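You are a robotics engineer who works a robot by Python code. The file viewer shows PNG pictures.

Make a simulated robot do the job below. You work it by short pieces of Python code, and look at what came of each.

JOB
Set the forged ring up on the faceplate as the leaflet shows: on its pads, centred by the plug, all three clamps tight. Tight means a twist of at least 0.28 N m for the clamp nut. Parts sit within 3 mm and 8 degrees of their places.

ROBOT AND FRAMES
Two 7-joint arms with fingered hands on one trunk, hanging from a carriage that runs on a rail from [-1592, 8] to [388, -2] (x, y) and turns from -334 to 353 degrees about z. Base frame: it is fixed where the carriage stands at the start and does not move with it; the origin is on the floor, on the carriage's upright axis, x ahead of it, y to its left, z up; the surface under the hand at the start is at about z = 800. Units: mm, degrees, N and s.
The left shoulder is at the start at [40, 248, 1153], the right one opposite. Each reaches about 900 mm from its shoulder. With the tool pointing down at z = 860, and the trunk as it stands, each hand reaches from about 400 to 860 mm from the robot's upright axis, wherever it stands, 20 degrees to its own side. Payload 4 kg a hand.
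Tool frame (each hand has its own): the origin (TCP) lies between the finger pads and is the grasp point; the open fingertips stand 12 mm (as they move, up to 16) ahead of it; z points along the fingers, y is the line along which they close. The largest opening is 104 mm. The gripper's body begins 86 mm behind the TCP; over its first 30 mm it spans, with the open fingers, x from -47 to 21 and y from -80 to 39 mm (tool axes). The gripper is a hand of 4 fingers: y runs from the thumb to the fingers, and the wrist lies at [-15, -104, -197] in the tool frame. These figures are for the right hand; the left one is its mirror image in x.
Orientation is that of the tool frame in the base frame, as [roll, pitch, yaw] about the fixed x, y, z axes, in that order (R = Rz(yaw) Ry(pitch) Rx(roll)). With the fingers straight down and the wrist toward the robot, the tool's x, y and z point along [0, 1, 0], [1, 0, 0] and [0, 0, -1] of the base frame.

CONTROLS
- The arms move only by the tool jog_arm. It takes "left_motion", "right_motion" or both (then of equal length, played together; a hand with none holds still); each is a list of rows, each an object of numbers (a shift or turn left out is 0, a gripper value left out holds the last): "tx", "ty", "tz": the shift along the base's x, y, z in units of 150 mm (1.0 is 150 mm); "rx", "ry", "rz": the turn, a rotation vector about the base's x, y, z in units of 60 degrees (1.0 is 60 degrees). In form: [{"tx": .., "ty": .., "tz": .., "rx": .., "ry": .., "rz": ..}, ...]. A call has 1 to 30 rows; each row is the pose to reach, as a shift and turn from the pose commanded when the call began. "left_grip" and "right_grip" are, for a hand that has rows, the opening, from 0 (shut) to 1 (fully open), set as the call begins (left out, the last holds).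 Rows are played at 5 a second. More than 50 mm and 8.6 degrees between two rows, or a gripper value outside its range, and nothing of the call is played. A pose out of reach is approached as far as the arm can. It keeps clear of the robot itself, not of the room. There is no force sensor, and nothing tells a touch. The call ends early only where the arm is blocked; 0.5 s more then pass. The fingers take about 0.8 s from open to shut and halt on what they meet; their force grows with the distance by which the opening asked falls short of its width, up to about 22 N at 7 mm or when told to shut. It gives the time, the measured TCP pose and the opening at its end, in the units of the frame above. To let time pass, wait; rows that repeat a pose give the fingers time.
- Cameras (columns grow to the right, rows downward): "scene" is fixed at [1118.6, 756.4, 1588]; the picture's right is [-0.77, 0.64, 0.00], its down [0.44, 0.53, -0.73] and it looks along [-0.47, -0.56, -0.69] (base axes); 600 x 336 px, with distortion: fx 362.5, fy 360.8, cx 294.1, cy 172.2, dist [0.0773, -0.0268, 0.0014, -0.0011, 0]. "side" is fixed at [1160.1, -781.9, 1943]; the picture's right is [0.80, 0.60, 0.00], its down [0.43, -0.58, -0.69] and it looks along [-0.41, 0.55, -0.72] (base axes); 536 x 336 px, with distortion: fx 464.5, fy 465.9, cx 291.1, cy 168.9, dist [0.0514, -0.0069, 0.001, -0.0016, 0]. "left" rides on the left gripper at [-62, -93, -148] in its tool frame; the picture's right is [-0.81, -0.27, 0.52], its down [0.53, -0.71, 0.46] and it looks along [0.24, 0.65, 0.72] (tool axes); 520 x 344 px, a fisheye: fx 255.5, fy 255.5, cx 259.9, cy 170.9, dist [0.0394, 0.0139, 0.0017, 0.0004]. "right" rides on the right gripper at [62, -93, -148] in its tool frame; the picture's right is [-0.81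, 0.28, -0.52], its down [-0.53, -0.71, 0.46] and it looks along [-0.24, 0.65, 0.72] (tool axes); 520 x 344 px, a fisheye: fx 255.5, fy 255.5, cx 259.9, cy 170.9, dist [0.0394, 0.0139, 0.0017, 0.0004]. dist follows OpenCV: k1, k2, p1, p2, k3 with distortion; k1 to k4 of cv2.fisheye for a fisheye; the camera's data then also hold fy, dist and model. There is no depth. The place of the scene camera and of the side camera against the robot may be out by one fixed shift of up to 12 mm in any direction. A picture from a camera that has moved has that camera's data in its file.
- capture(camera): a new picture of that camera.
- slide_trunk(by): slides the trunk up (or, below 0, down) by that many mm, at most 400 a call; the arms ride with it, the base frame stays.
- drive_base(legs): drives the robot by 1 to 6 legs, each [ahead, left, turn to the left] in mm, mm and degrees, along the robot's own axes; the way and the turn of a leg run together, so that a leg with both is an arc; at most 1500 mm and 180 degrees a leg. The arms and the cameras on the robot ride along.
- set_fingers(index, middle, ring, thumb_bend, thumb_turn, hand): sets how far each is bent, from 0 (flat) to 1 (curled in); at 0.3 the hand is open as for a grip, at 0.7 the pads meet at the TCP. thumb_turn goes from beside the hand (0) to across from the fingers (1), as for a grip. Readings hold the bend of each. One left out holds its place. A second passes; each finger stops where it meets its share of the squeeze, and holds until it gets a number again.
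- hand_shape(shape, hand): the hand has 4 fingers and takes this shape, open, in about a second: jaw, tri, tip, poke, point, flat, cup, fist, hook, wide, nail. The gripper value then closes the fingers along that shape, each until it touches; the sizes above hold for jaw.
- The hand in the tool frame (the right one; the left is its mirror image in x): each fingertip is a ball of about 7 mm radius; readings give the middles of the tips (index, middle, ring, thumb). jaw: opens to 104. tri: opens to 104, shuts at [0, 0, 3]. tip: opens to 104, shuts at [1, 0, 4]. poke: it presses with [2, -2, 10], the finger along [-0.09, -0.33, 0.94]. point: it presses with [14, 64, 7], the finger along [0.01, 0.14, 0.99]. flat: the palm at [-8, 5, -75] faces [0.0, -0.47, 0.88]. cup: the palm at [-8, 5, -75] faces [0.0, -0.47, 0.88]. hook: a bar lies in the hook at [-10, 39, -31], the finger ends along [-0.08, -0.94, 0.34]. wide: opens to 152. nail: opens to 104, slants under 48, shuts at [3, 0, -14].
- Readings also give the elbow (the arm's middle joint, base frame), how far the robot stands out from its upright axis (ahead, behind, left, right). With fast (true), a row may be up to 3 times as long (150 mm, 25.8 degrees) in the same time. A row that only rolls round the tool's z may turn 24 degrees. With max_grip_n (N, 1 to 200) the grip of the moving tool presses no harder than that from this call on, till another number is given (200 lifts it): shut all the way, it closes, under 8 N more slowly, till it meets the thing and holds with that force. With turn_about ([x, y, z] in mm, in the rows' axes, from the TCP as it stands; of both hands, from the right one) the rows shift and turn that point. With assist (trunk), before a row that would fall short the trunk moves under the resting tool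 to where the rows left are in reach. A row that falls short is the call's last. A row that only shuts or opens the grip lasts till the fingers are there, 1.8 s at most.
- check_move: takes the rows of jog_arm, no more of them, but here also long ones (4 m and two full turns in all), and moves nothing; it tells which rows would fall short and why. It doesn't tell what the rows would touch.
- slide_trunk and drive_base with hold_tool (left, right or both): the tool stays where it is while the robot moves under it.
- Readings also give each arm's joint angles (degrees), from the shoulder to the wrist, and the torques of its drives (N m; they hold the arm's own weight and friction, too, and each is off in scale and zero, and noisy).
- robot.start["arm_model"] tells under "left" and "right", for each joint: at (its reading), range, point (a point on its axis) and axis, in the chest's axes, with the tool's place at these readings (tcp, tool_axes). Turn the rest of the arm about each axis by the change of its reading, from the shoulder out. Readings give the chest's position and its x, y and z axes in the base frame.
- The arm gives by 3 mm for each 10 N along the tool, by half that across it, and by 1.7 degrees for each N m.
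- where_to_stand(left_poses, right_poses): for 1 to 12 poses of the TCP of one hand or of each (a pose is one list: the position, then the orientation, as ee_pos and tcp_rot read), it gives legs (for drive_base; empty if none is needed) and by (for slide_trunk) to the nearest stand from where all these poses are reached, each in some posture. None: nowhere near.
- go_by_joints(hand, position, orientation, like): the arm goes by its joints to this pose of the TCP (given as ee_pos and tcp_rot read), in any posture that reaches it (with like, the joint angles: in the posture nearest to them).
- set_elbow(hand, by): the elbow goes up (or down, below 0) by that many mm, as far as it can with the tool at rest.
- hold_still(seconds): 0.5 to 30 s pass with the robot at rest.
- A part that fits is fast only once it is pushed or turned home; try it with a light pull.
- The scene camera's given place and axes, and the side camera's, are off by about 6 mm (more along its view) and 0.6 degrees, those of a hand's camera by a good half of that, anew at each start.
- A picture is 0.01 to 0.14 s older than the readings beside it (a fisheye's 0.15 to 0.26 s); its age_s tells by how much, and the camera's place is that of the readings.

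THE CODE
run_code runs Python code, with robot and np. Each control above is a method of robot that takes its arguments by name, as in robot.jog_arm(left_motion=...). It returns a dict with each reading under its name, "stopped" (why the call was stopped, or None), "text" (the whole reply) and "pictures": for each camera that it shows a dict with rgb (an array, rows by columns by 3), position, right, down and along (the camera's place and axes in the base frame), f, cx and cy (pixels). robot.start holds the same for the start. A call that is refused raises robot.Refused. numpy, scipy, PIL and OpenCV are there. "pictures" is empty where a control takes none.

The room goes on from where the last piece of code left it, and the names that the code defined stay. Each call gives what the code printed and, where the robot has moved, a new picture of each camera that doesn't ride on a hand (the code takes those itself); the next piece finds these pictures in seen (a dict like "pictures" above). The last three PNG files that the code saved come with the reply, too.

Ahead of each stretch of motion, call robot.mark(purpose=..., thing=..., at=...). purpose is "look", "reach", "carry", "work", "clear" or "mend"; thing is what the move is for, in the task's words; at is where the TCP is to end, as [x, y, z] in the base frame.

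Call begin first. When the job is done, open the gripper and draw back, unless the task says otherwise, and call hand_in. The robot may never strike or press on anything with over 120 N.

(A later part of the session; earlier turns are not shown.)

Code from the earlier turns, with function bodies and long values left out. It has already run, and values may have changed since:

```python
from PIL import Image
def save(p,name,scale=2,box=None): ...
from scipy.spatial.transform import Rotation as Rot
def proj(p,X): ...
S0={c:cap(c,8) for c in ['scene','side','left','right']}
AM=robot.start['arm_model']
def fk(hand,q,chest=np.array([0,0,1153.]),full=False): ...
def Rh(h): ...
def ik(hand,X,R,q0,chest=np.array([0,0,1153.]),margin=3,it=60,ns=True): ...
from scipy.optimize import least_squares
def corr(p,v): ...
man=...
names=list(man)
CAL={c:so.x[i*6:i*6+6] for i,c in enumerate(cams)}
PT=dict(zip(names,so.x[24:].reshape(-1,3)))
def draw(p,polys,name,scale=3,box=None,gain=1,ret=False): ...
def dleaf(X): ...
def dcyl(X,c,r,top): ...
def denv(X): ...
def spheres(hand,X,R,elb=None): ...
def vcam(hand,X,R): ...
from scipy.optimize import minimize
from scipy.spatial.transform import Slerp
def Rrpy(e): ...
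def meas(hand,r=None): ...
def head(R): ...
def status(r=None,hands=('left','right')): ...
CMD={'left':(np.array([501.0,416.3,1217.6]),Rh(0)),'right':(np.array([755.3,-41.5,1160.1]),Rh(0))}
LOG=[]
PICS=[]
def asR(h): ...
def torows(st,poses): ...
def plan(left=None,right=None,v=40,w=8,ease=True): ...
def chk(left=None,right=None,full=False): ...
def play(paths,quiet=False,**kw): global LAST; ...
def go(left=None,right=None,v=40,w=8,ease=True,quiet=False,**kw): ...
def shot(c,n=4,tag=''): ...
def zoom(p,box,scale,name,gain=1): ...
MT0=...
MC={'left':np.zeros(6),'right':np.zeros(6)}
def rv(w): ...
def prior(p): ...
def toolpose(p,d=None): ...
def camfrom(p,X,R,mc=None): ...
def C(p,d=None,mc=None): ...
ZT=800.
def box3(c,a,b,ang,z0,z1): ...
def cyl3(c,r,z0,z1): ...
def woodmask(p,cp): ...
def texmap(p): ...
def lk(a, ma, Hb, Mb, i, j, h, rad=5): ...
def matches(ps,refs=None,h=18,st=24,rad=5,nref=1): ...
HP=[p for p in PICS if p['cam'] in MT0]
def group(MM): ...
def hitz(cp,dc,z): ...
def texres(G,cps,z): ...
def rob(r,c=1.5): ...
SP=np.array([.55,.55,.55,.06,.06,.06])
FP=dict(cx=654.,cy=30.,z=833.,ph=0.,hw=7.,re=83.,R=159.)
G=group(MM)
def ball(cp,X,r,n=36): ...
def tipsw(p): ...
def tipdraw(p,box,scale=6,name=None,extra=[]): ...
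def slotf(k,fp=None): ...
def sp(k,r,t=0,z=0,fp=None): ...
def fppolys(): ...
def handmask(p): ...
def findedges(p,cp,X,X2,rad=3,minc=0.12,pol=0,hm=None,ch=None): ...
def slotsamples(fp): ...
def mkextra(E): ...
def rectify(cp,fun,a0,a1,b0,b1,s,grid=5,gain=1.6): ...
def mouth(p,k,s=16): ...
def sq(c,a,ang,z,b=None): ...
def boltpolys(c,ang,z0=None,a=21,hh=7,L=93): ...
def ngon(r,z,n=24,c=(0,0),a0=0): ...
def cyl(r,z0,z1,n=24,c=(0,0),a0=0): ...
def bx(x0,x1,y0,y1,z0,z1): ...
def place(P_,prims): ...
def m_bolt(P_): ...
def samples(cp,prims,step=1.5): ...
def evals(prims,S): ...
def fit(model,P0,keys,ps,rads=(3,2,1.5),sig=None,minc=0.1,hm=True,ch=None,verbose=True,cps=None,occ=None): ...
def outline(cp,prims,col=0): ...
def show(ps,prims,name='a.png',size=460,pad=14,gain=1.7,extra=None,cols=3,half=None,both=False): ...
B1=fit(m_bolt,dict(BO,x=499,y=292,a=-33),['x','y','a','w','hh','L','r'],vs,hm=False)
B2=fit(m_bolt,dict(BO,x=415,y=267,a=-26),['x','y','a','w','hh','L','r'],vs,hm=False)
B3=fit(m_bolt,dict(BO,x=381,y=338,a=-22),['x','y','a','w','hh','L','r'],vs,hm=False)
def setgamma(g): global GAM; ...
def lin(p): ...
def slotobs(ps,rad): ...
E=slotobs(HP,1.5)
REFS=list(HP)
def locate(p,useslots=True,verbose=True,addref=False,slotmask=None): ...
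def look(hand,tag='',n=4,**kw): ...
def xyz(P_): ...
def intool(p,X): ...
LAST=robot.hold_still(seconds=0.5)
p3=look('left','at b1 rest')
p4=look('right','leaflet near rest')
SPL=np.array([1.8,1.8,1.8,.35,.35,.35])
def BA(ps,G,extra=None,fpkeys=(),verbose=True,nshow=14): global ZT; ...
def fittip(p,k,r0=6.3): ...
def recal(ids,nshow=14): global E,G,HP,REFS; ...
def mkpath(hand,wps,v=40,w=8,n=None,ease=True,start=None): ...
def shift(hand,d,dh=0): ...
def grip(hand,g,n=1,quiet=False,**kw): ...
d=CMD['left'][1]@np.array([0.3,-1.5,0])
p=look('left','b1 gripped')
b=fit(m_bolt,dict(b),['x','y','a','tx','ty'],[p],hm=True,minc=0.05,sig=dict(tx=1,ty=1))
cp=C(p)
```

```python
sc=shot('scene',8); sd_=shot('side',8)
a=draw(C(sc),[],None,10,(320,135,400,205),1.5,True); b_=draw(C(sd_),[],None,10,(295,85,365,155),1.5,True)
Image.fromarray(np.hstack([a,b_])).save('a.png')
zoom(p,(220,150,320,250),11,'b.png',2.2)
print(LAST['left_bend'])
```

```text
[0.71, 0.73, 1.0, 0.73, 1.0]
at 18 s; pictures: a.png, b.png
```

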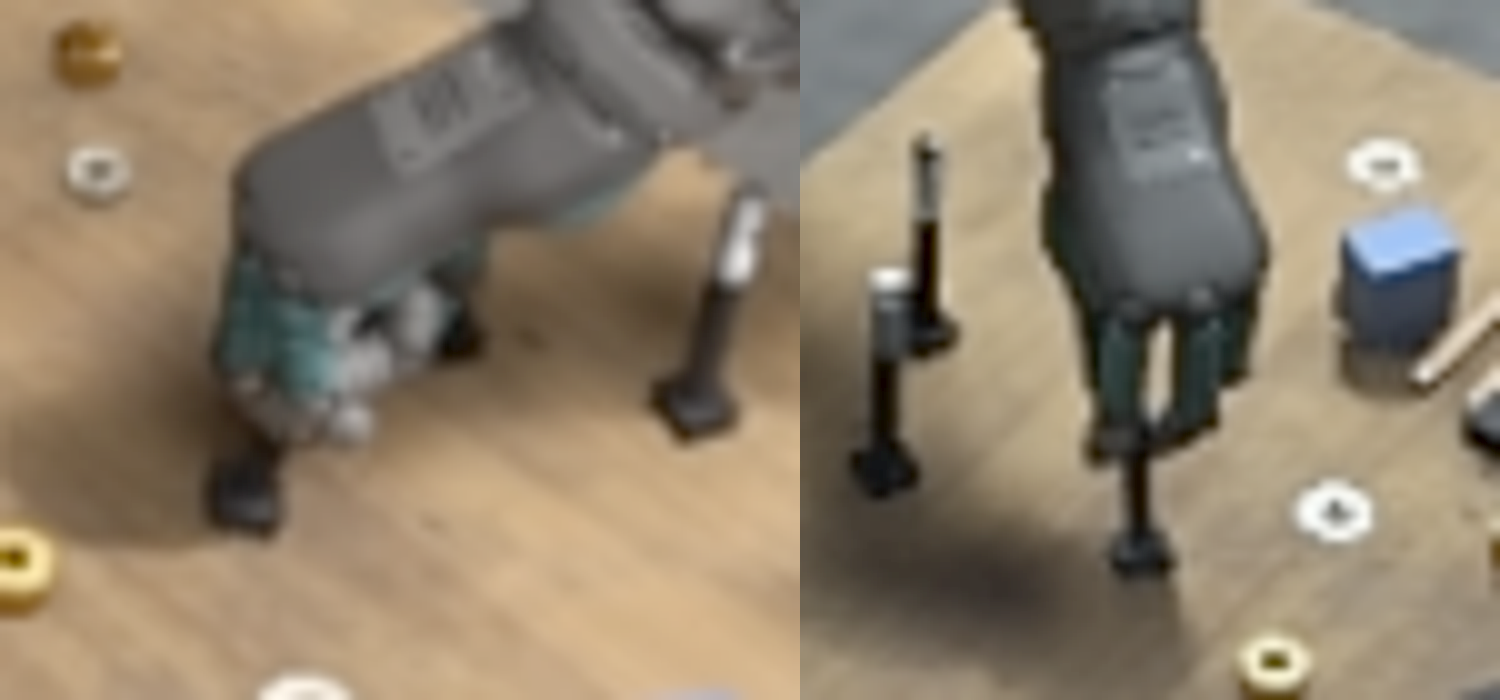

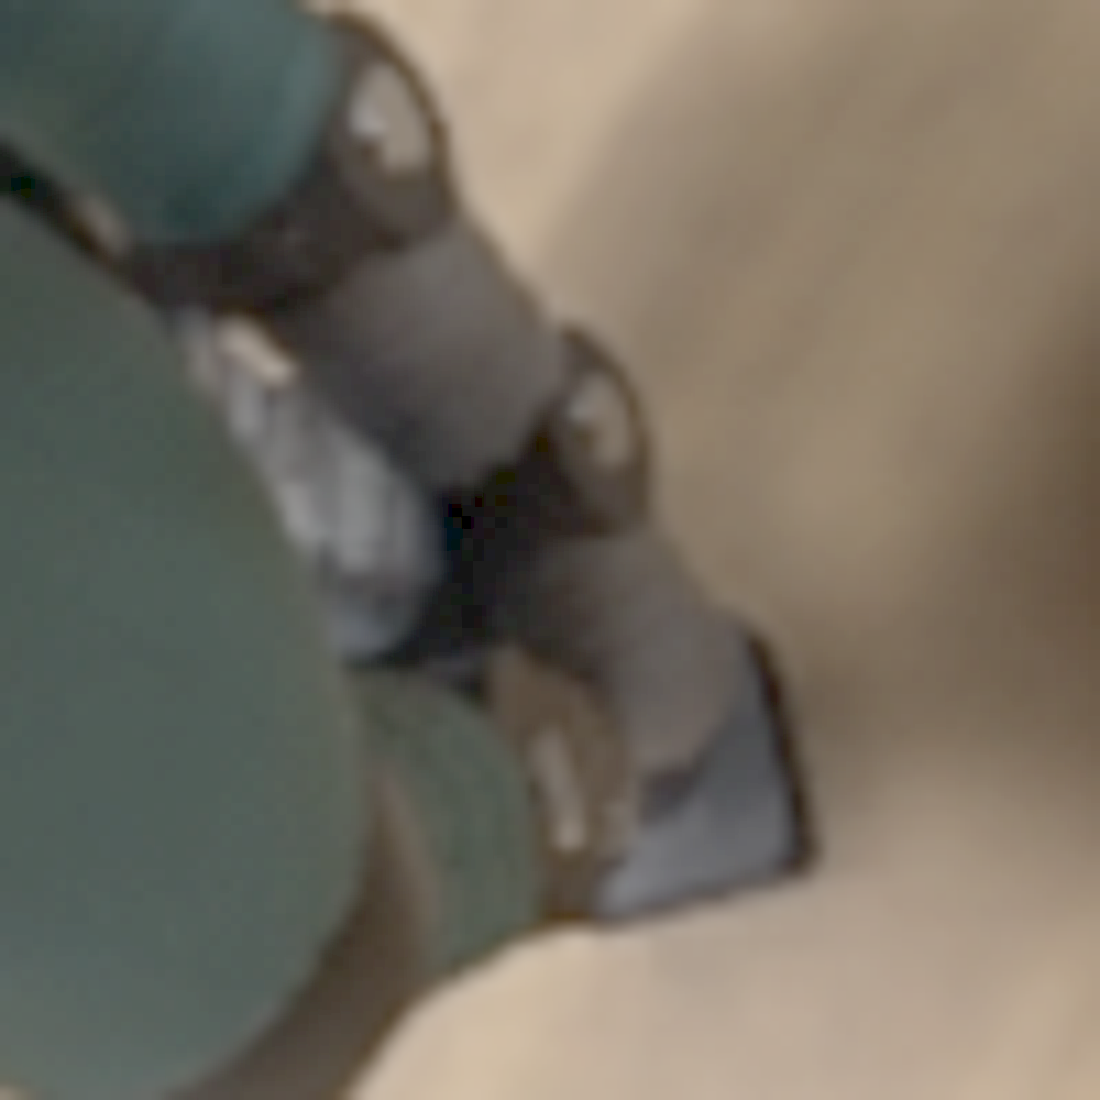

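```python
# fixed cameras: refit against the calibrated hand cameras
def res(x):
    cv=x[:12].reshape(2,6); X=x[12:].reshape(-1,3); r=[]
    pc={'scene':corr(S0['scene'],cv[0]),'side':corr(S0['side'],cv[1]),'left':C(S0['left']),'right':C(S0['right'])}
    for j,n in enumerate(names):
        for c,uv in man[n].items(): r+=list((proj(pc[c],X[j])[0]-uv-(0.25 if c in MT0 else 0))/0.4)
    for i in range(2): r+=list(cv[i]/[8,8,10,.5,.5,.5])
    for n in ('w1','w2'): r.append((X[names.index(n),2]-802.5)/0.5)
    for n,b_ in (('b1',B1),('b2',B2),('b3',B3)): r+=list((X[names.index(n)]-[b_['x'],b_['y'],894.5])/0.5)
    r+=list((X[0,:2]-[FP['cx'],FP['cy']])/0.3)
    return np.array(r)
so=least_squares(res,np.r_[CAL['scene'],CAL['side'],np.array([PT[n] for n in names]).ravel()],loss='soft_l1')
CAL['scene'],CAL['side']=so.x[:6],so.x[6:12]; PT=dict(zip(names,so.x[12:].reshape(-1,3))); print(CAL,np.sqrt(np.mean(so.fun**2)))
for n in names: print(n,PT[n])
Zp=lambda x,y,o,s: np.array([o[0]+x/s-.5,o[1]+y/s-.5])
cp=C(p); cs=C(sc); cd=C(sd_)
def f(x):
    R=rv([x[3],x[4],0])@rv([0,0,x[5]]); W=lambda v: R@np.array(v,float)+x[:3]
    r=[(proj(cp,W([-11,-11,0]))[0]-Zp(822,872,(220,150),11))/0.7,(proj(cp,W([11,-11,0]))[0]-Zp(775,640,(220,150),11))/1.5,
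       (proj(cp,W([-11,-11,8]))[0]-Zp(790,848,(220,150),11))/1.,
       (proj(cs,W([0,0,4]))[0]-Zp(243,497,(320,135),10))/0.5,(proj(cd,W([0,0,4]))[0]-Zp(1142-800,553,(295,85),10))/0.5,
       (proj(cp,W([0,0,62]))[0]-Zp(362,575,(220,150),11))/1.5]
    for cam,uv,z0,z1 in ((cd,Zp(1137-800,455,(295,85),10),20,60),(cp,Zp(270,430,(220,150),11),60,94)):
        a,b2=proj(cam,[W([0,0,z0]),W([0,0,z1])]); t=(b2-a)/np.linalg.norm(b2-a); r.append([np.cross(np.r_[t,0],np.r_[uv-a,0])[2]/(0.5 if cam is cd else 1.5)])
    return np.concatenate(r)
s=least_squares(f,[520,280,802,0,0,-40]); print(s.x,s.fun,np.sqrt(np.diag(np.linalg.inv(s.jac.T@s.jac))))
b=dict(B1,x=s.x[0],y=s.x[1],z=s.x[2],tx=s.x[3],ty=s.x[4],a=s.x[5],L=94)
print(m_bolt(b)[0][0][:4])
show([p,sc,sd_,PICS[15]],m_bolt(b)+m_bolt(B3)*0,'a.png',cols=2,size=600)
```

```text
{'scene': array([-1.12,  3.99,  1.94,  0.33, -0.32,  0.08]), 'side': array([ 3.76, -9.1 , -3.66,  0.2 ,  0.66, -0.22]), 'left': array([-0.75, -0.26, -0.34, -0.11,  0.1 , -0.13]), 'right': array([ 0.05,  0.22,  0.71, -0.06,  0.05,  0.57])} 0.7851310946839335
pin [657.5   32.48 848.31]
pad1 [589.4  254.23 817.27]
pad2 [624.87 365.62 815.87]
pad3 [404.58  96.25 816.22]
w1 [558.71 345.88 802.6 ]
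w2 [465.59 529.83 802.5 ]
w3 [816.79 398.5  805.51]
n1 [444.19 142.59 810.59]
n2 [623.75 582.16 807.72]
n3 [727.36 565.47 807.83]
spring [779.11 234.02 811.47]
s1 [675.15 289.87 815.06]
s2 [693.69 416.24 812.89]
s3 [625.93 415.08 812.31]
p0 [716.87  32.36 842.46]
p120 [628.34  83.17 842.42]
p240 [628.33 -18.58 842.19]
tc [276.06 608.47 796.7 ]
lt [ 357.22  -56.14 1068.04]
lb [501.27 -66.04 811.42]
knob [ 609.42 -403.48  856.37]
b1 [498.85 291.31 894.45]
b2 [413.91 265.51 894.39]
b3 [380.57 336.85 894.44]
[516.76 283.29 803.03  -0.53 -11.36 -53.11] [-0.56 -0.48  1.36 -2.01  0.08  0.21  2.64  2.74  0.3  -0.8   0.91 -2.07  1.28  1.68] [0.71 0.85 1.11 0.9  1.29 3.3 ]
[[501.66 285.47 799.98]
 [514.59 267.89 802.74]
 [531.85 281.11 806.08]
 [518.92 298.69 803.32]]
at 18 s; pictures: a.png
```

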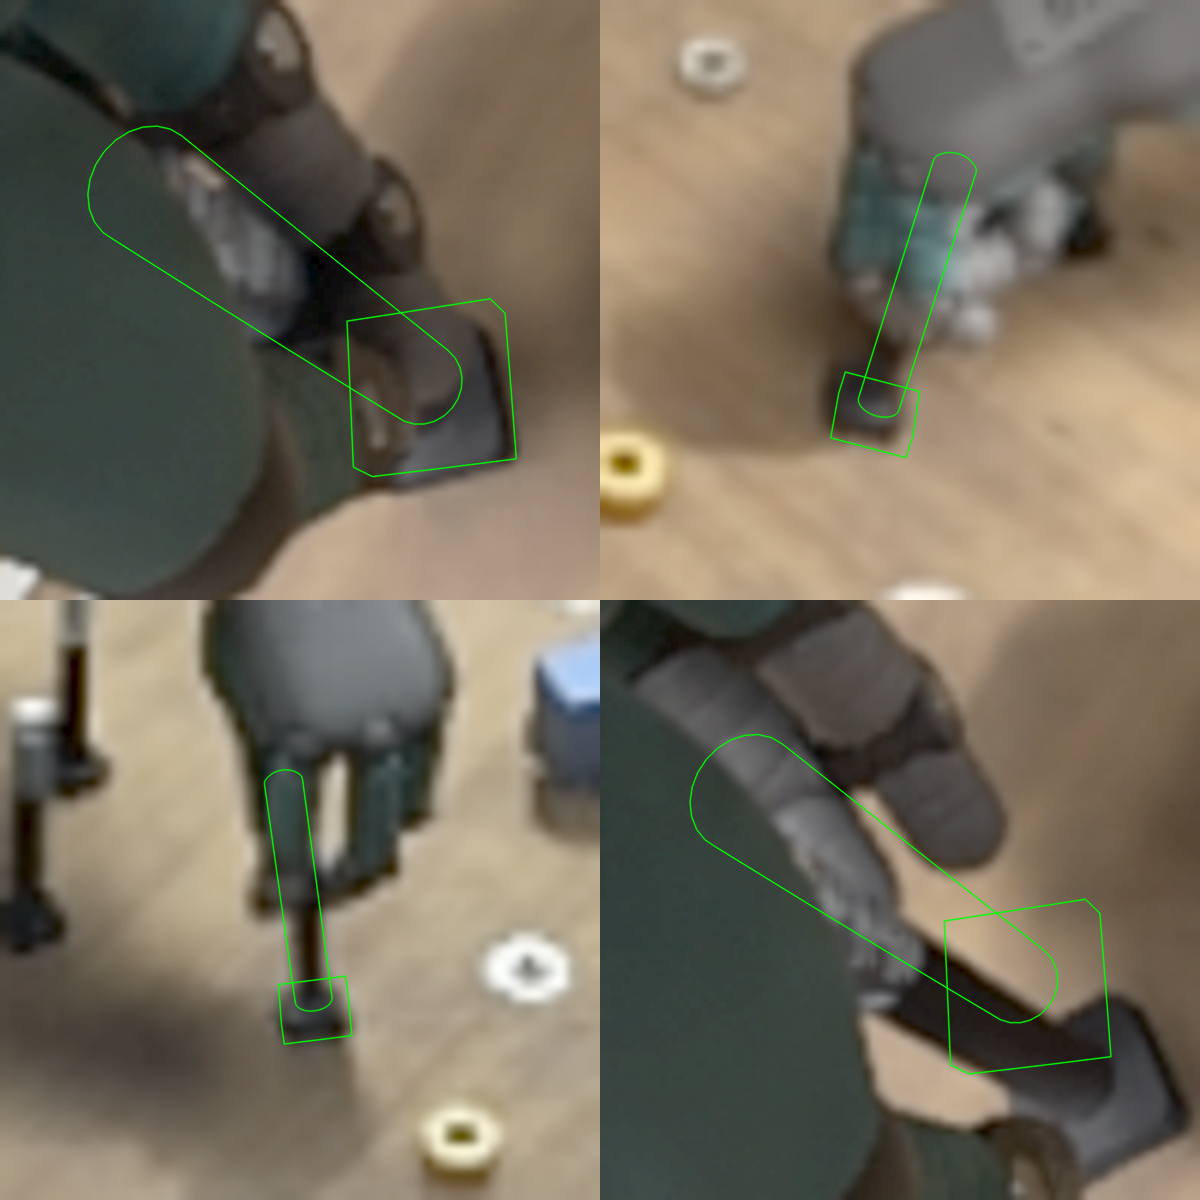

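```python
def play(paths,quiet=False,**kw):
    global LAST
    n=len(next(iter(paths.values()))); nc=int(np.ceil(n/30)); ed=np.linspace(0,n,nc+1).round().astype(int)
    for i in range(nc):
        a={h+'_motion':torows(CMD[h],p[ed[i]:ed[i+1]]) for h,p in paths.items()}
        a.update(kw)
        LAST=robot.jog_arm(**a)
        for h,p in paths.items(): CMD[h]=p[ed[i+1]-1]
        LOG.append(dict(cmd={h:CMD[h] for h in CMD},r={k:v for k,v in LAST.items() if k!='pictures'},moved=list(paths)))
        extra=[l for l in LAST['text'].split('\n') if l.split(':')[0] not in robot.start and 'allow a turn' not in l]
        if extra: print('EXTRA',extra)
        if LAST['stopped']: print('STOPPED',LAST['stopped']); break
    if not quiet: status(hands=list(paths))
    return LAST
def status(r=None,hands=('left','right')):
    r=r or LAST
    for h in hands:
        X,R=meas(h,r)
        print('t',r['time_s'],h,X,'h %.1f'%head(R),'open',r[h+'_opening'],'err',X-CMD[h][0],np.degrees(Rot.from_matrix(R@CMD[h][1].T).as_rotvec()),'\n     q',r[h+'_joint angles'],'elb',r[h+'_elbow'],'chest',r['chest position'],'\n     tips',r[h+'_fingertips'],'turn',r.get(h+" joints allow a turn about the tool's z of"))
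bw=b; pw=p
X,R=CMD['left']; Rt=rv([0,9,0])
robot.mark(purpose='carry',thing='first T-bolt',at=[X[0],X[1],885])
go(left=[(X+[0,0,10],R),(X+[0,0,40],Rt@R)],v=12,w=4)
p=look('left','b1 lifted'); sc=shot('scene',8); sd_=shot('side',8)
def carry(P_,p0,p1):
    X0,R0=toolpose(p0) if isinstance(p0,dict) else p0; X1,R1=toolpose(p1) if isinstance(p1,dict) else p1; D=R1@R0.T
    Rb=D@rv([P_.get('tx',0),P_.get('ty',0),0])@rv([0,0,P_.get('a',0)]); t=D@(xyz(P_)-X0)+X1
    z=Rb[:,2]; ax=np.cross([0,0,1],z); n=np.linalg.norm(ax); w=np.degrees(ax/n*np.arcsin(n)) if n>1e-9 else np.zeros(3)
    Rz=rv(w).T@Rb; return dict(P_,x=t[0],y=t[1],z=t[2],tx=w[0],ty=w[1],a=np.degrees(np.arctan2(Rz[1,0],Rz[0,0])))
b=carry(bw,pw,p); print(b)
show([p,sc,sd_,pw],m_bolt(b),'a.png',cols=2,size=600)
```

```text
t 19.5 left [497.7 292.6 887.6] h -33.1 open 0.0 err [ 1.27 -0.63 -0.4 ] [ 0.1  -0.38  0.2 ] 
     q [-18.8, 66.0, -2.5, 128.1, 61.4, -57.6, 3.1] elb [145.8, 542.5, 1128.2] chest [121.4, -1.0, 1263.4] 
     tips [[-8.5, 3.0, 4.3], [8.2, 1.8, 1.0], [24.9, -4.3, -66.6], [-1.1, 3.0, -0.8]] turn [190.0, -80.0]
pic 20 tex 246 edges 60 rms 0.50 tool [496.61 292.74 887.9 ] -cmd [ 0.18 -0.49 -0.1 ] sd [0.03 0.04 0.04] rot [ 0.08 -0.31  0.17]
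{'z': np.float64(840.544628975447), 'w': 22, 'hh': 8, 'r': 6.0, 'L': 94, 'c': 1.0, 'tx': np.float64(-0.560418690622277), 'ty': np.float64(-2.923387463183354), 'x': np.float64(509.4965069975457), 'y': np.float64(284.09519543465547), 'a': np.float64(-53.0687692332357)}
at 20 s; pictures: scene, side, a.png
```

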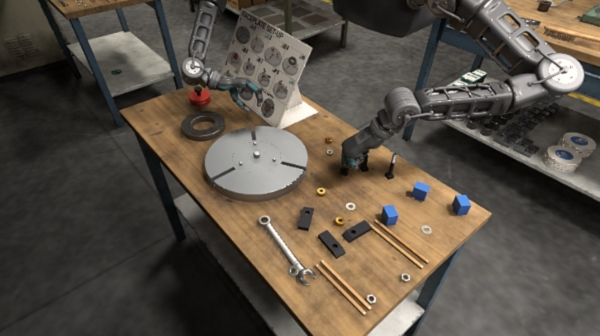

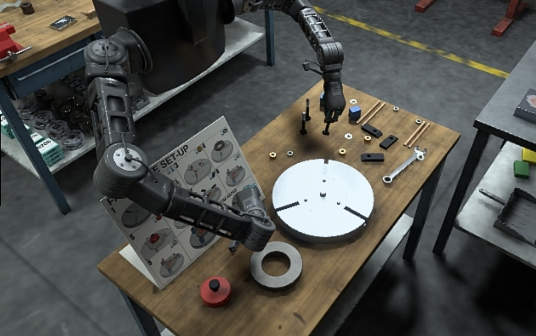

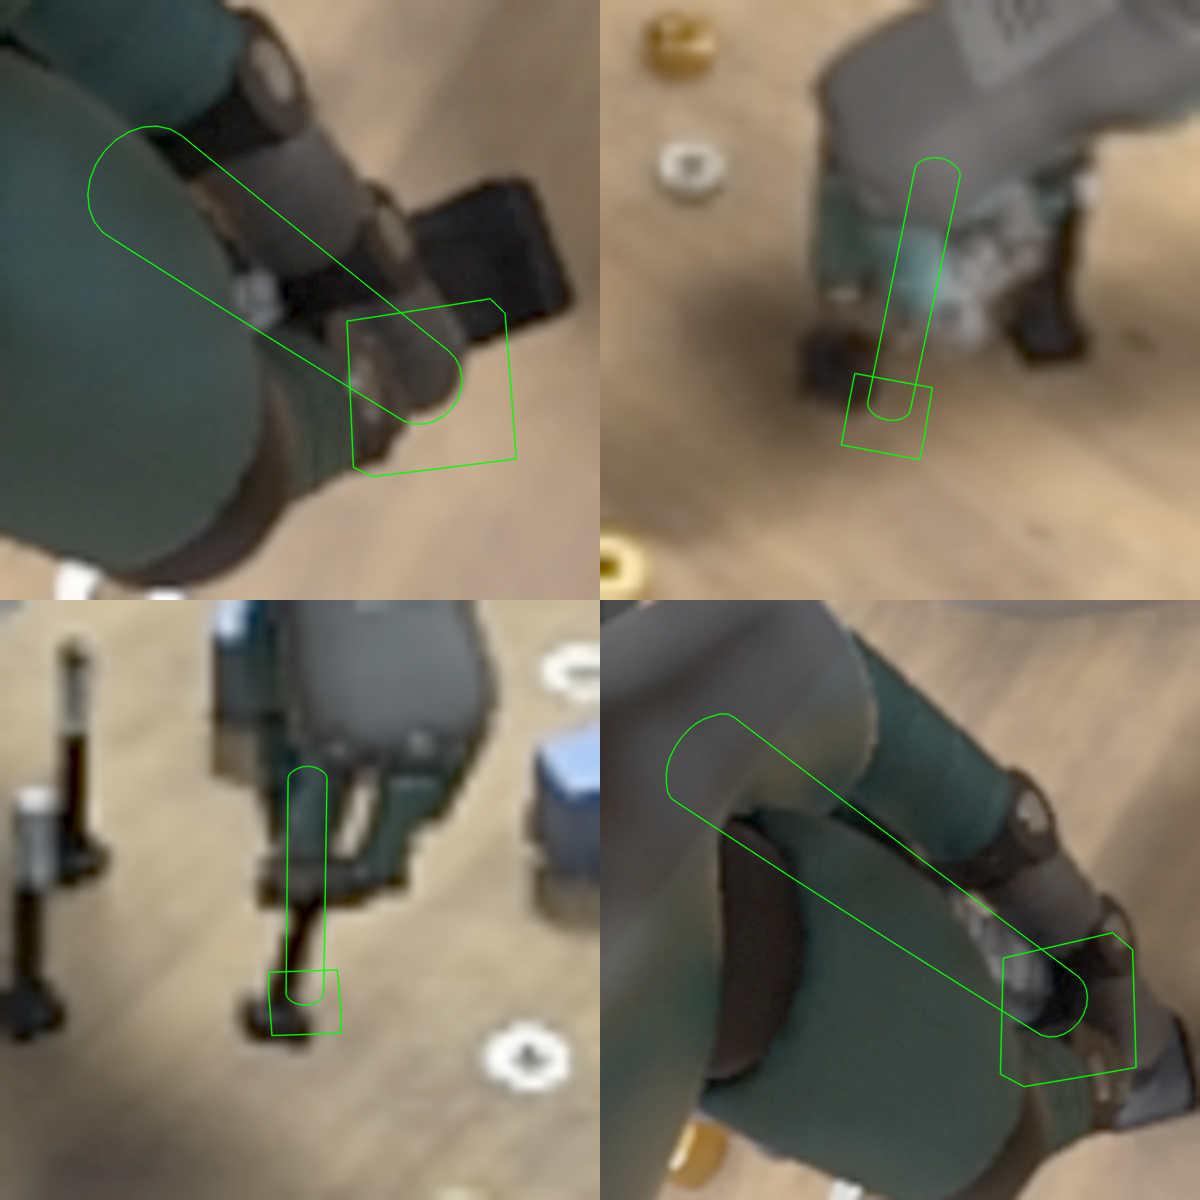

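```python
a=draw(C(sc),[],None,12,(325,135,385,190),1.7,True); b_=draw(C(sd_),[],None,12,(300,90,360,145),1.7,True)
Image.fromarray(np.hstack([a,b_])).save('a.png')
p=shot('left',16,'b1 lifted'); p['prior']=PICS[20]['prior']; p['d']=PICS[20]['d']
zoom(p,(220,150,330,250),11,'b.png',2.6)
pr=shot('right',8); save(pr,'c.png',2)
print(LAST['left_bend'])
```

```text
[0.71, 0.72, 1.0, 0.75, 1.0]
at 20 s; pictures: a.png, b.png, c.png
```

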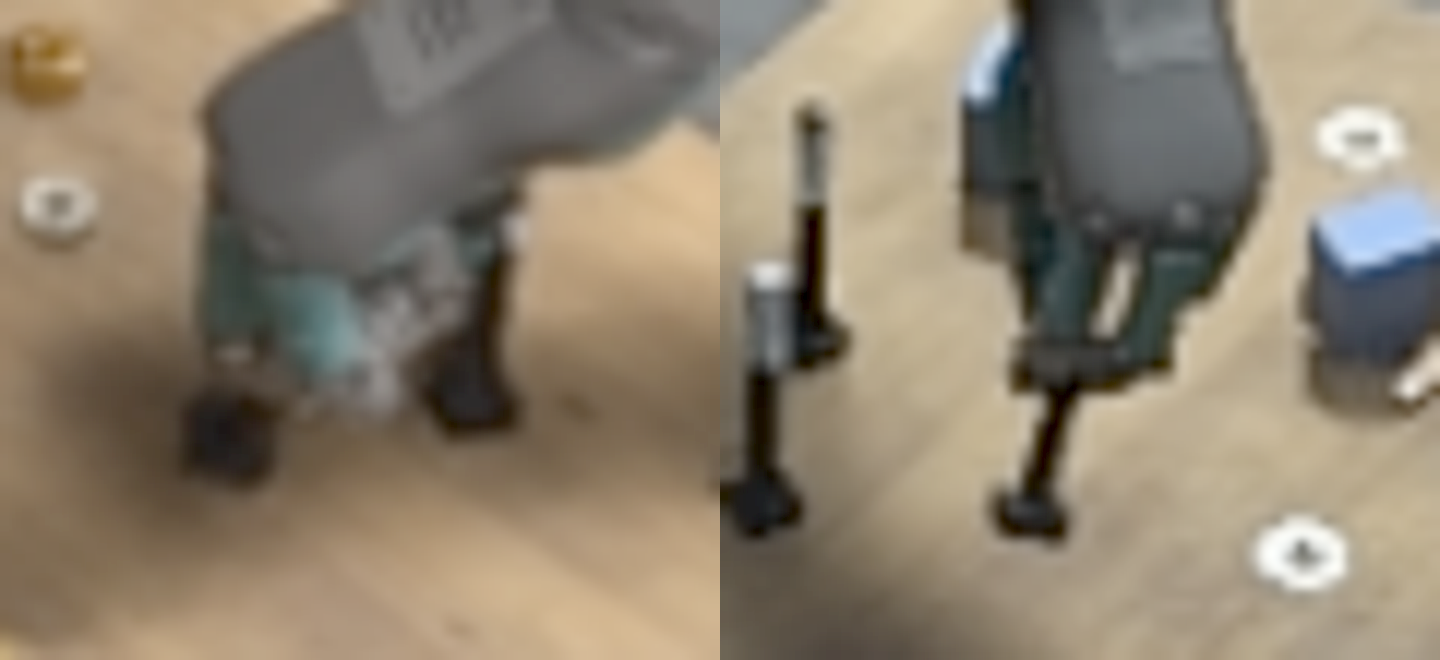

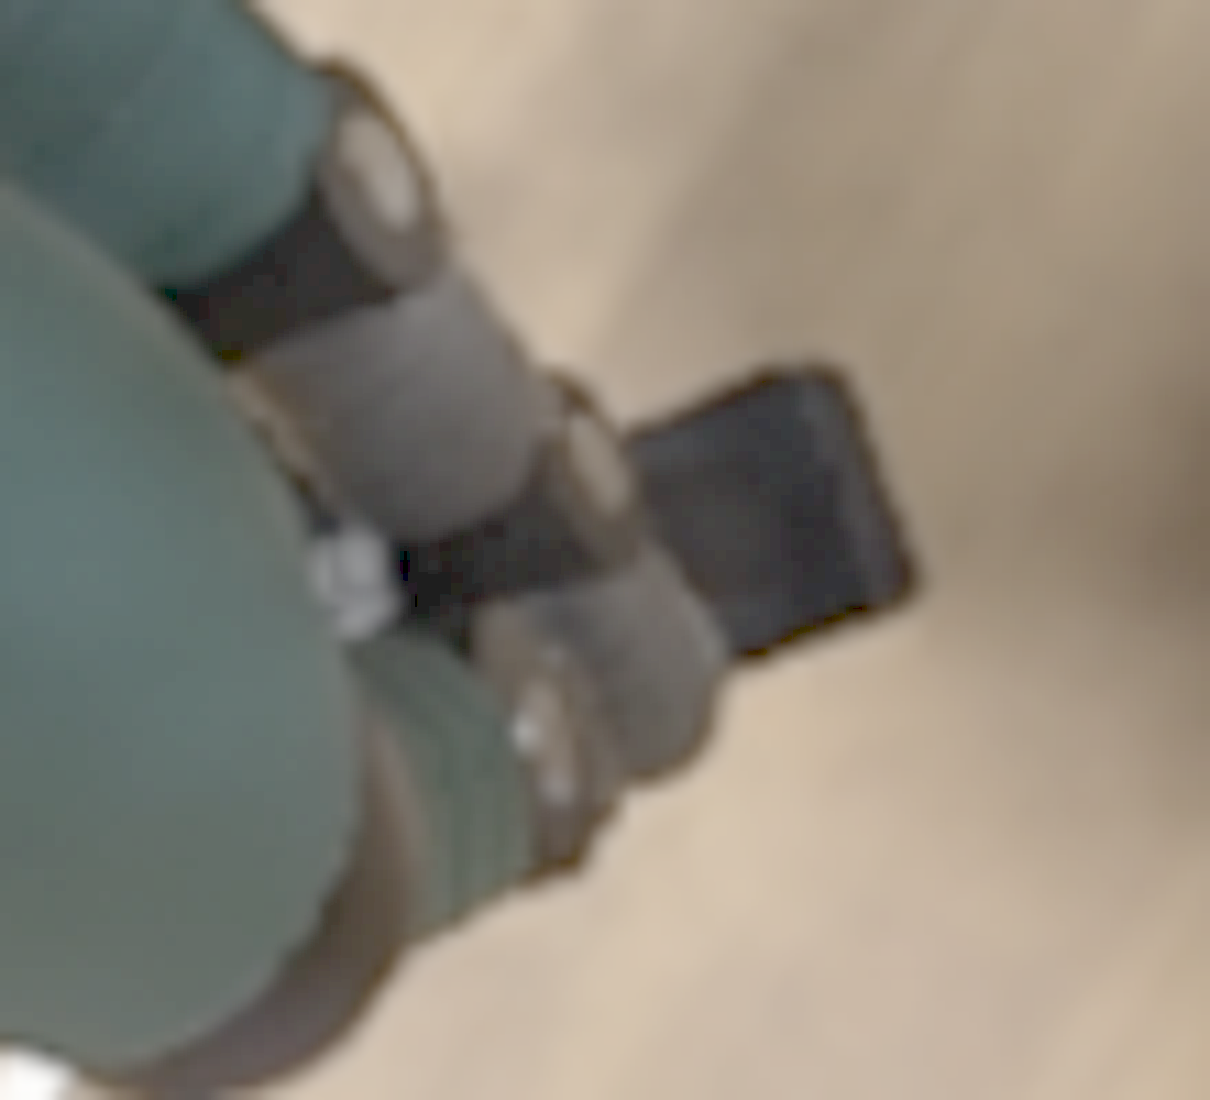

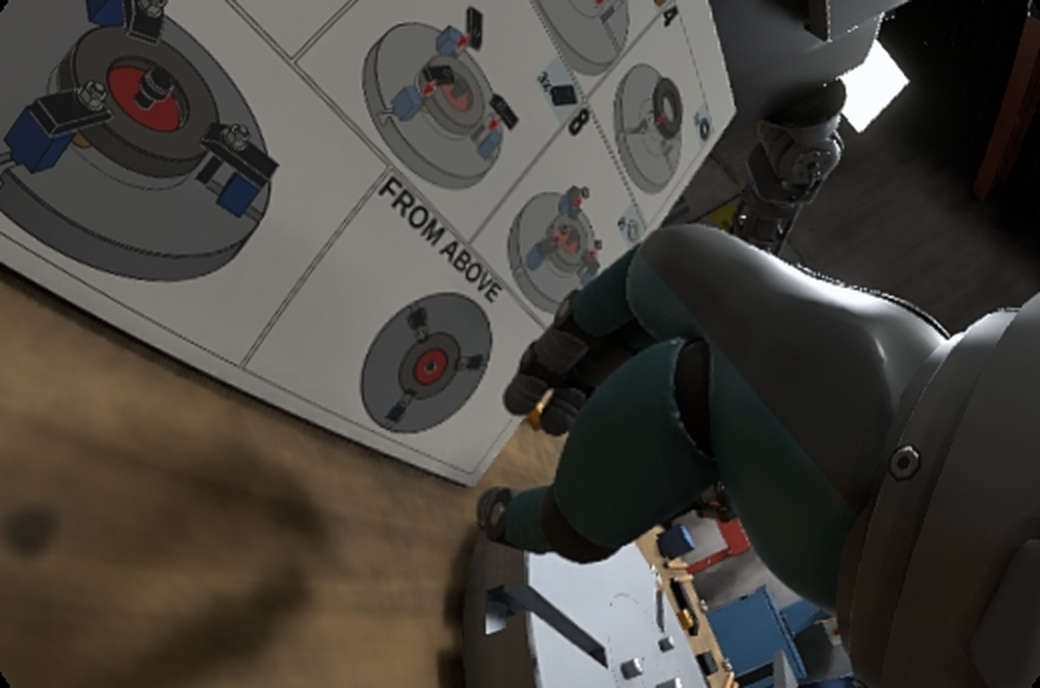

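```python
cp=C(p); cs=C(sc); cd=C(sd_)
def onseg(cam,P0,P1,uv,s):
    a,b2=proj(cam,[P0,P1]); t=(b2-a)/np.linalg.norm(b2-a); e=uv-a; return [(t[0]*e[1]-t[1]*e[0])/s]
def f(x):
    R=rv([x[3],x[4],0])@rv([0,0,x[5]]); W=lambda v: R@np.array(v,float)+x[:3]; Z=lambda a,b:Zp(a,b,(220,150),11)
    r=[(proj(cp,W([-11,-11,0]))[0]-Z(925,595))/1,(proj(cp,W([11,-11,0]))[0]-Z(842,358))/1,
       onseg(cp,W([-11,-11,8]),W([-11,11,8]),Z(745,665),1),onseg(cp,W([11,-11,8]),W([11,11,8]),Z(640,428),1),
       (proj(cs,W([0,0,4]))[0]-Zp(228,440,(325,135),12))/0.7,(proj(cd,W([0,0,4]))[0]-Zp(310,513,(300,90),12))/0.6,
       onseg(cd,W([0,0,20]),W([0,0,60]),Zp(343,395,(300,90),12),0.4),onseg(cp,W([0,0,50]),W([0,0,80]),Z(345,590),1.5),
       [(np.linalg.norm(np.cross(tipsw(p)[3]-x[:3],R[:,2]))-12.5)/1.5]]
    return np.concatenate(r)
s=least_squares(f,[515,268,845,-15,-10,-40]); print(s.x,s.fun,np.sqrt(np.diag(np.linalg.inv(s.jac.T@s.jac))))
b=dict(B1,x=s.x[0],y=s.x[1],z=s.x[2],tx=s.x[3],ty=s.x[4],a=s.x[5],L=94)
Rb=rv([b['tx'],b['ty'],0])@rv([0,0,b['a']]); print('base in tool',intool(p,xyz(b)),'axis in tool',Rb[:,2]@toolpose(p)[1],[intool(p,xyz(b)+Rb[:,2]*z) for z in (40,50,60,94)])
show([p,sc,sd_],m_bolt(b),'a.png',cols=3,size=500)
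```

```text
[510.51 264.41 846.31 -24.39  -1.55 -44.12] [ 0.61  0.97 -0.5  -0.92  0.63 -0.72  0.25  0.19  0.11  0.38 -0.13 -0.21 -0.19] [0.86 0.64 1.47 1.78 2.   2.68]
base in tool [-12.99  32.2   38.99] axis in tool [ 0.26 -0.36 -0.9 ] [array([-2.62, 17.74,  3.17]), array([-0.03, 14.12, -5.79]), array([  2.56,  10.5 , -14.74]), array([ 11.36,  -1.8 , -45.19])]
at 20 s; pictures: a.png
```

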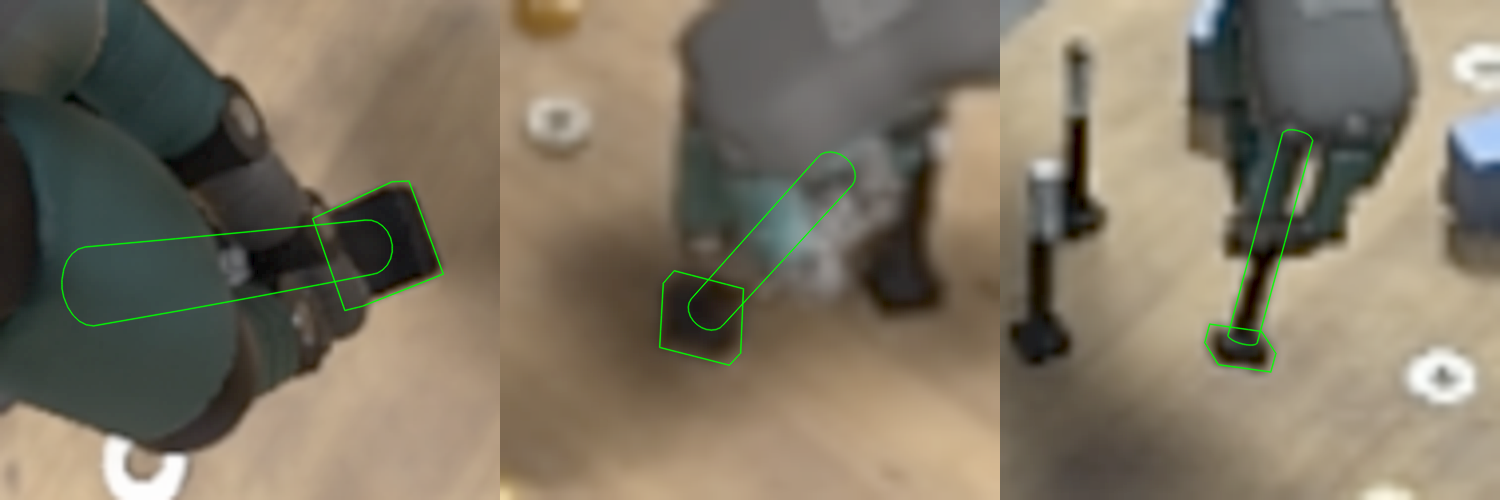

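```python
def objpose(P_): return xyz(P_),rv([P_.get('tx',0),P_.get('ty',0),0])@rv([0,0,P_.get('a',0)])
def relpose(P_,p):
    Xt,Rt=toolpose(p) if isinstance(p,dict) else p; Xo,Ro=objpose(P_); return Rt.T@(Xo-Xt),Rt.T@Ro
def tool_for(rel,Xo,a):
    Ro=rv([0,0,a]) if np.isscalar(a) else a; Rt=Ro@rel[1].T; return np.array(Xo,float)-Rt@rel[0],Rt
REL=relpose(b,p); A1=FP['ph']+120-180
LP=[tool_for(REL,sp(1,r,0,z),A1) for r,z in ((186,824),(160,815.3),(88,815.3))]
for X,R in LP: print(X,Rot.from_matrix(R).as_euler('xyz',degrees=True),head(R))
print(chk(left=LP))
ch=np.array([121.3,-1,1263.]); LS=[]
ql=np.array(LAST['left_joint angles'])
for X,R in LP:
    ql,ok=ik('left',X,R,ql,ch); LS.append(spheres('left',X,R,fk('left',ql,ch,True)[3][3])); print(ql,ok,fk('left',ql,ch,True)[3][3])
LSP=np.vstack([s[0] for s in LS]); LSR=np.concatenate([s[1] for s in LS])
lcam=vcam('left',*LP[0])['position']; tg=sp(1,175,0,825); print(lcam)
def costO(q,verbose=False):
    X,R,axs,ptsj=fk('right',q,ch,True); pc=vcam('right',X,R)
    uv=proj(pc,[tg,tg+[0,0,40],sp(1,120,0,836)]); d1=pc['position']-tg; D=np.linalg.norm(d1); d2=lcam-tg
    sn=np.linalg.norm(np.cross(d1,d2))/D/np.linalg.norm(d2)
    c=2*np.log(D/sn)+0.003*np.sum(np.maximum(0,25-uv)**2+np.maximum(0,uv-[235,320])**2)
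    S,r=spheres('right',X,R,ptsj[3]); cl=np.minimum(denv(S)-r,(np.linalg.norm(S[:,None]-LSP[None],axis=2)-LSR).min(1)-r)
    c+=0.02*np.sum(np.maximum(0,40-cl)**2)
    seg=tg+np.linspace(0.1,1,20)[:,None]*d1; oc=(np.linalg.norm(seg[:,None]-LS[0][0][None],axis=2)-LS[0][1]).min()
    c+=0.02*max(0,18-oc)**2+0.02*np.sum(np.maximum(0,5-dcyl(seg,(657.5,32.5),160,836))**2)
    rg=np.array(AM['right']['range']); c+=0.01*np.sum(np.maximum(0,rg[:,0]+12-q)**2+np.maximum(0,q-rg[:,1]+12)**2)
    c+=1.5*(1+R[2,2])+2e-5*(ptsj[3][2]-1280)**2
    if verbose: print(round(c,2),X,Rot.from_matrix(R).as_euler('xyz',degrees=True),'h',round(head(R)),'q',q.round(),uv[0],round(D),round(sn,2),cl.min().round(),'cam',pc['position'],'elb',ptsj[3])
    return c
rs=[]
for X0_,h0 in (((620,-10,920),40),((680,30,920),90),((740,100,920),100),((560,-20,900),60),((700,60,920),130)):
    q,ok=ik('right',np.array(X0_,float),Rh(h0),[90,30,-110,80,-40,70,120],ch,it=150)
    s=minimize(costO,q,method='BFGS',options=dict(maxiter=100)); rs.append(s); costO(s.x,True)
```

```text
[555.32 205.6  873.93] [-158.01  -15.01   40.04] -43.98887892883485
[568.24 183.04 865.23] [-158.01  -15.01   40.04] -43.98887892883485
[604.01 120.55 865.23] [-158.01  -15.01   40.04] -43.98887892883485
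every row is in reach
[ 24.16  45.29 -45.21 120.49  33.96 -85.79   0.7 ] True [ 280.84  462.48 1049.43]
[ 27.    41.05 -48.34 116.55  32.13 -86.06   1.33] True [ 297.44  443.01 1040.8 ]
[ 34.21  29.52 -53.18 106.34  29.32 -88.36   2.24] True [ 342.07  385.69 1029.81]
[ 455.53  161.99 1024.06]
12.12 [692.27 -38.19 900.85] [172.57   8.9  127.16] h 38 q [ 104.   21. -136.  101.   28.  -31.   88.] [25.6 57.6] 301 0.74 40.0 cam [ 553.93  -40.02 1024.37] elb [ 468.18 -345.63 1315.36]
12.01 [753.99  54.52 903.98] [167.7   15.03 169.28] h 83 q [  82.   17. -110.   68.  -55.   20.  119.] [91.83 53.23] 305 0.88 41.0 cam [ 640.6   -48.57 1008.44] elb [ 475.32 -318.24 1209.76]
12.05 [791.41 112.45 906.54] [158.67   8.22 175.99] h 89 q [ 71.  -6. -90.  21. -36.  50.  85.] [45.45 86.46] 303 0.94 40.0 cam [ 705.55  -22.34 1000.65] elb [ 463.81 -187.26 1158.89]
12.12 [718.14 -21.05 901.95] [169.97   7.45 134.17] h 45 q [ 103.   19. -137.   94.   22.  -20.   89.] [24.95 67.09] 304 0.79 40.0 cam [ 579.43  -46.69 1022.37] elb [ 472.05 -334.93 1310.96]
11.9 [770.42 141.52 904.49] [ 162.64   23.68 -164.15] h 113 q [ 72. -12. -94.  15. -32.  57.  61.] [110.65  49.98] 289 0.95 40.0 cam [708.26 -14.3  983.54] elb [ 456.09 -153.55 1162.36]
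at 20 s; pictures: scene, side
```

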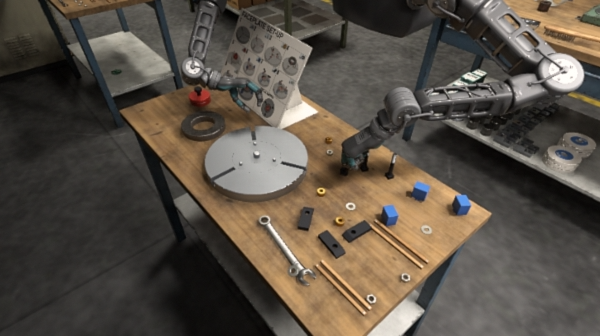

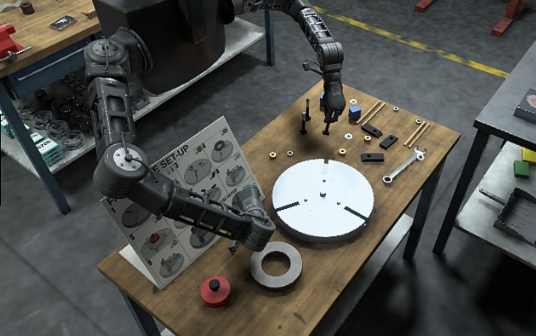

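```python
A2=FP['ph']-30
LP2=[tool_for(REL,sp(2,r,0,z),A2) for r,z in ((186,824),(160,815.3),(88,815.3))]
for X,R in LP2: print(X,Rot.from_matrix(R).as_euler('xyz',degrees=True),head(R))
print(chk(left=[tool_for(REL,(540,120,860),-35),tool_for(REL,(560,-100,860),A2)]+LP2))
ql=np.array(LAST['left_joint angles']); LS=[]
for X,R in LP2:
    ql,ok=ik('left',X,R,ql,ch); LS.append(spheres('left',X,R,fk('left',ql,ch,True)[3][3])); print(ql,ok,fk('left',ql,ch,True)[3][3],(dleaf(LS[-1][0])-LS[-1][1]).round())
LSP=np.vstack([s[0] for s in LS]); LSR=np.concatenate([s[1] for s in LS])
lcam=vcam('left',*LP2[0])['position']; tg=sp(2,175,0,825); print(lcam)
def costO(q,verbose=False):
    X,R,axs,ptsj=fk('right',q,ch,True); pc=vcam('right',X,R)
    uv=proj(pc,[tg,tg+[0,0,40],sp(2,120,0,836)]); d1=pc['position']-tg; D=np.linalg.norm(d1); d2=lcam-tg
    sn=np.linalg.norm(np.cross(d1,d2))/D/np.linalg.norm(d2)
    c=2*np.log(D/sn)+0.003*np.sum(np.maximum(0,25-uv)**2+np.maximum(0,uv-[235,320])**2)
    S,r=spheres('right',X,R,ptsj[3]); cl=np.minimum(denv(S)-r,(np.linalg.norm(S[:,None]-LSP[None],axis=2)-LSR).min(1)-r)
    c+=0.02*np.sum(np.maximum(0,40-cl)**2)
    seg=tg+np.linspace(0.1,1,20)[:,None]*d1; oc=(np.linalg.norm(seg[:,None]-LS[0][0][None],axis=2)-LS[0][1]).min()
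    c+=0.02*max(0,18-oc)**2+0.02*np.sum(np.maximum(0,5-dcyl(seg,(657.5,32.5),160,836))**2)
    rg=np.array(AM['right']['range']); c+=0.01*np.sum(np.maximum(0,rg[:,0]+12-q)**2+np.maximum(0,q-rg[:,1]+12)**2)
    c+=1.5*(1+R[2,2])+2e-5*(ptsj[3][2]-1250)**2
    if verbose: print(round(c,2),X,Rot.from_matrix(R).as_euler('xyz',degrees=True),'h',round(head(R)),'q',q.round(),uv[0],round(D),round(sn,2),cl.min().round(),'cam',pc['position'],'elb',ptsj[3])
    return c
rs=[]
for X0_,h0 in (((680,-200,900),100),((700,-170,900),130),((650,-250,900),60)):
    q,ok=ik('right',np.array(X0_,float),Rh(h0),[80,40,-110,75,-30,80,70],ch,it=150)
    s=minimize(costO,q,method='BFGS',options=dict(maxiter=100)); rs.append(s); costO(s.x,True)
```

```text
[ 549.6  -123.02  873.93] [-158.01  -15.01   70.04] -13.988878928834858
[ 562.68 -100.55  865.23] [-158.01  -15.01   70.04] -13.988878928834858
[598.91 -38.33 865.23] [-158.01  -15.01   70.04] -13.988878928834858
every row is in reach
[  39.44  -10.46  -63.77   78.82    9.84 -104.5    41.03] True [ 371.27  161.24 1029.09] [ 82.  97.  54. 109. 123. 120. 131.  63.  86. 112. 100. 101.  98.  74. 108.  84.  60.  47.  58.  88. 127. 121.]
[  40.39   -6.62  -64.2    80.18   12.38 -102.84   40.81] True [ 378.24  182.38 1028.64] [ 89. 103.  60. 116. 129. 126. 137.  69.  92. 118. 106. 108. 104.  80. 114.  90.  68.  63.  80. 111. 150. 143.]
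[  42.01    2.12  -61.84   84.29   16.66 -100.75   37.08] True [ 389.71  232.16 1031.04] [122. 144.  97. 146. 164. 155. 168. 101. 121. 147. 135. 136. 133. 109. 143. 121. 112. 118. 137. 167. 203. 193.]
[ 484.98 -210.68 1024.06]
12.21 [ 779.94 -216.1   883.77] [158.19  10.18 161.22] h 75 q [  73.   43. -102.   61.  -17.   40.   73.] [24.49 63.6 ] 269 0.76 40.0 cam [ 659.45 -324.41  974.04] elb [ 406.63 -448.34 1183.01]
11.6 [ 742.11 -133.74  885.49] [135.51  25.02 174.37] h 107 q [  74.   33. -120.   52.   25.   64.   25.] [60.1  58.98] 208 0.88 40.0 cam [ 652.52 -295.79  895.88] elb [ 432.27 -402.96 1167.27]
12.42 [ 668.43 -249.41  890.98] [149.77  30.74 138.07] h 65 q [  87.   66. -131.  108.  -76.  -24.  122.] [96.57 56.83] 223 0.55 40.0 cam [ 494.48 -301.34  928.94] elb [ 312.98 -536.4  1235.34]
at 20 s; pictures: scene, side
```

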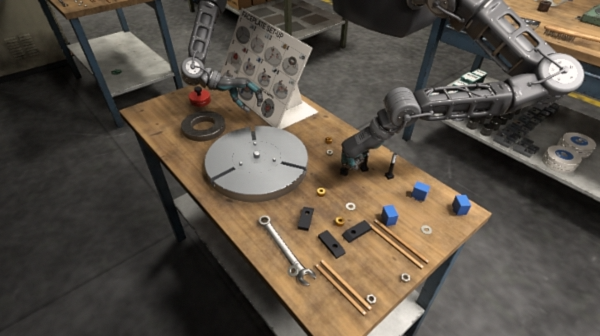

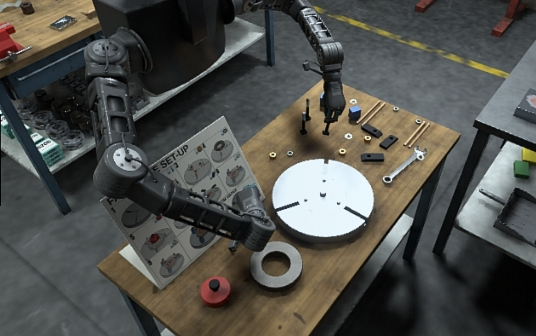

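```python
def clear(hand,path,q0=None):
    q=np.array(q0 if q0 is not None else LAST[hand+'_joint angles']); out=[]; c=np.array(LAST['chest position'])
    for X,R in path:
        q,ok=ik(hand,X,R,q,c,ns=False); S,r=spheres(hand,X,R,fk(hand,q,c,True)[3][3]); d=denv(S)-r; out.append((int(d.min()),int(d.argmin())))
    return out
RO=(np.array([742,-134,890.]),Rrpy([136,24,174.5]))
mid=Slerp([0,1],Rot.from_matrix([CMD['right'][1],RO[1]]))(0.5).as_matrix()
rw=[((640,-140,900),mid),RO]
lw=[tool_for(REL,(520,225,852),-40)]
pp_=plan(left=lw,right=rw,v=25,w=6); print(len(pp_['left']),clear('right',pp_['right']))
t=chk(left=lw,right=rw); print(t)
if 'every row' in t:
    robot.mark(purpose='mend',thing='first T-bolt, held askew',at=lw[0][0].tolist())
    play(pp_)
    pprev=p; p=look('left','b1 upright',8); pr=look('right','observer',6)
    b2=carry(b,pprev,p)
    show([p,pprev],m_bolt(b2),'a.png',cols=2,size=600,gain=2.3); save(pr,'b.png',2)
```

```text
14 [(45, 2), (39, 2), (35, 2), (34, 2), (34, 21), (30, 21), (24, 21), (19, 21), (13, 21), (8, 21), (5, 21), (4, 21), (4, 21), (4, 21)]
Traceback (most recent call last):
  File "code41", line 12, in <module>
    t=chk(left=lw,right=rw); print(t)
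  File "code12", line 38, in chk
    t=robot.check_move(**kw)['text']
      ~~~~~~~~~~~~~~~~^^^^^^
Refused: give rows for one hand, or as many for the one as for the other
at 20 s; pictures: none, as the robot has not moved
```

```python
def chk(left=None,right=None,full=False):
    out=[]
    for h,x in (('left',left),('right',right)):
        if x:
            t=robot.check_move(**{h+'_motion':torows(CMD[h],[(np.array(a[0],float),asR(a[1])) for a in x])})['text']
            out.append(t if full else '\n'.join(l for l in t.split('\n') if 'fingertips' not in l))
    return ' | '.join(out)
t=chk(left=lw,right=rw); print(t)
if 'short' not in t:
    robot.mark(purpose='mend',thing='first T-bolt, held askew',at=lw[0][0].tolist())
    go(left=lw,right=rw[:1],v=25,w=5)
    pprev=p; p=look('left','b1 upright',8)
    b2=carry(b,pprev,p)
    show([p],m_bolt(b2),'a.png',cols=2,size=600,gain=2.3,both=True)
```

```text
every row is in reach | every row is in reach
t 21.8 left [507.3 232.1 901.9] h -24.2 open 0.0 err [ 0.52 -0.52 -0.03] [-0.14 -0.02 -0.37] 
     q [14.8, 46.9, -35.7, 130.7, 29.1, -97.3, 18.1] elb [244.2, 473.2, 1039.7] chest [121.4, -1.0, 1263.4] 
     tips [[-8.5, 3.0, 4.3], [8.2, 1.8, 1.0], [24.9, -4.3, -66.6], [-1.1, 3.0, -0.8]] turn [220.0, -40.0]
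t 21.8 right [ 639.8 -140.6  899.2] h 131.3 open 30.7 err [-0.2 -0.6 -0.8] [-0.01  0.2  -0.1 ] 
     q [70.8, 40.6, -102.9, 63.9, -12.9, 75.4, 38.0] elb [410.9, -434.8, 1170.2] chest [121.4, -1.0, 1263.4] 
     tips [[6.2, 21.8, 4.4], [-10.8, 21.3, 3.0], [-27.3, 22.5, -0.2], [0.2, -23.6, 3.7]] turn [270.0, -360.0]
pic 25 tex 198 edges 31 rms 0.56 tool [506.9  233.05 901.68] -cmd [ 0.12  0.43 -0.25] sd [0.03 0.04 0.04] rot [-0.13 -0.08 -0.19]
at 22 s; pictures: scene, side, a.png
```

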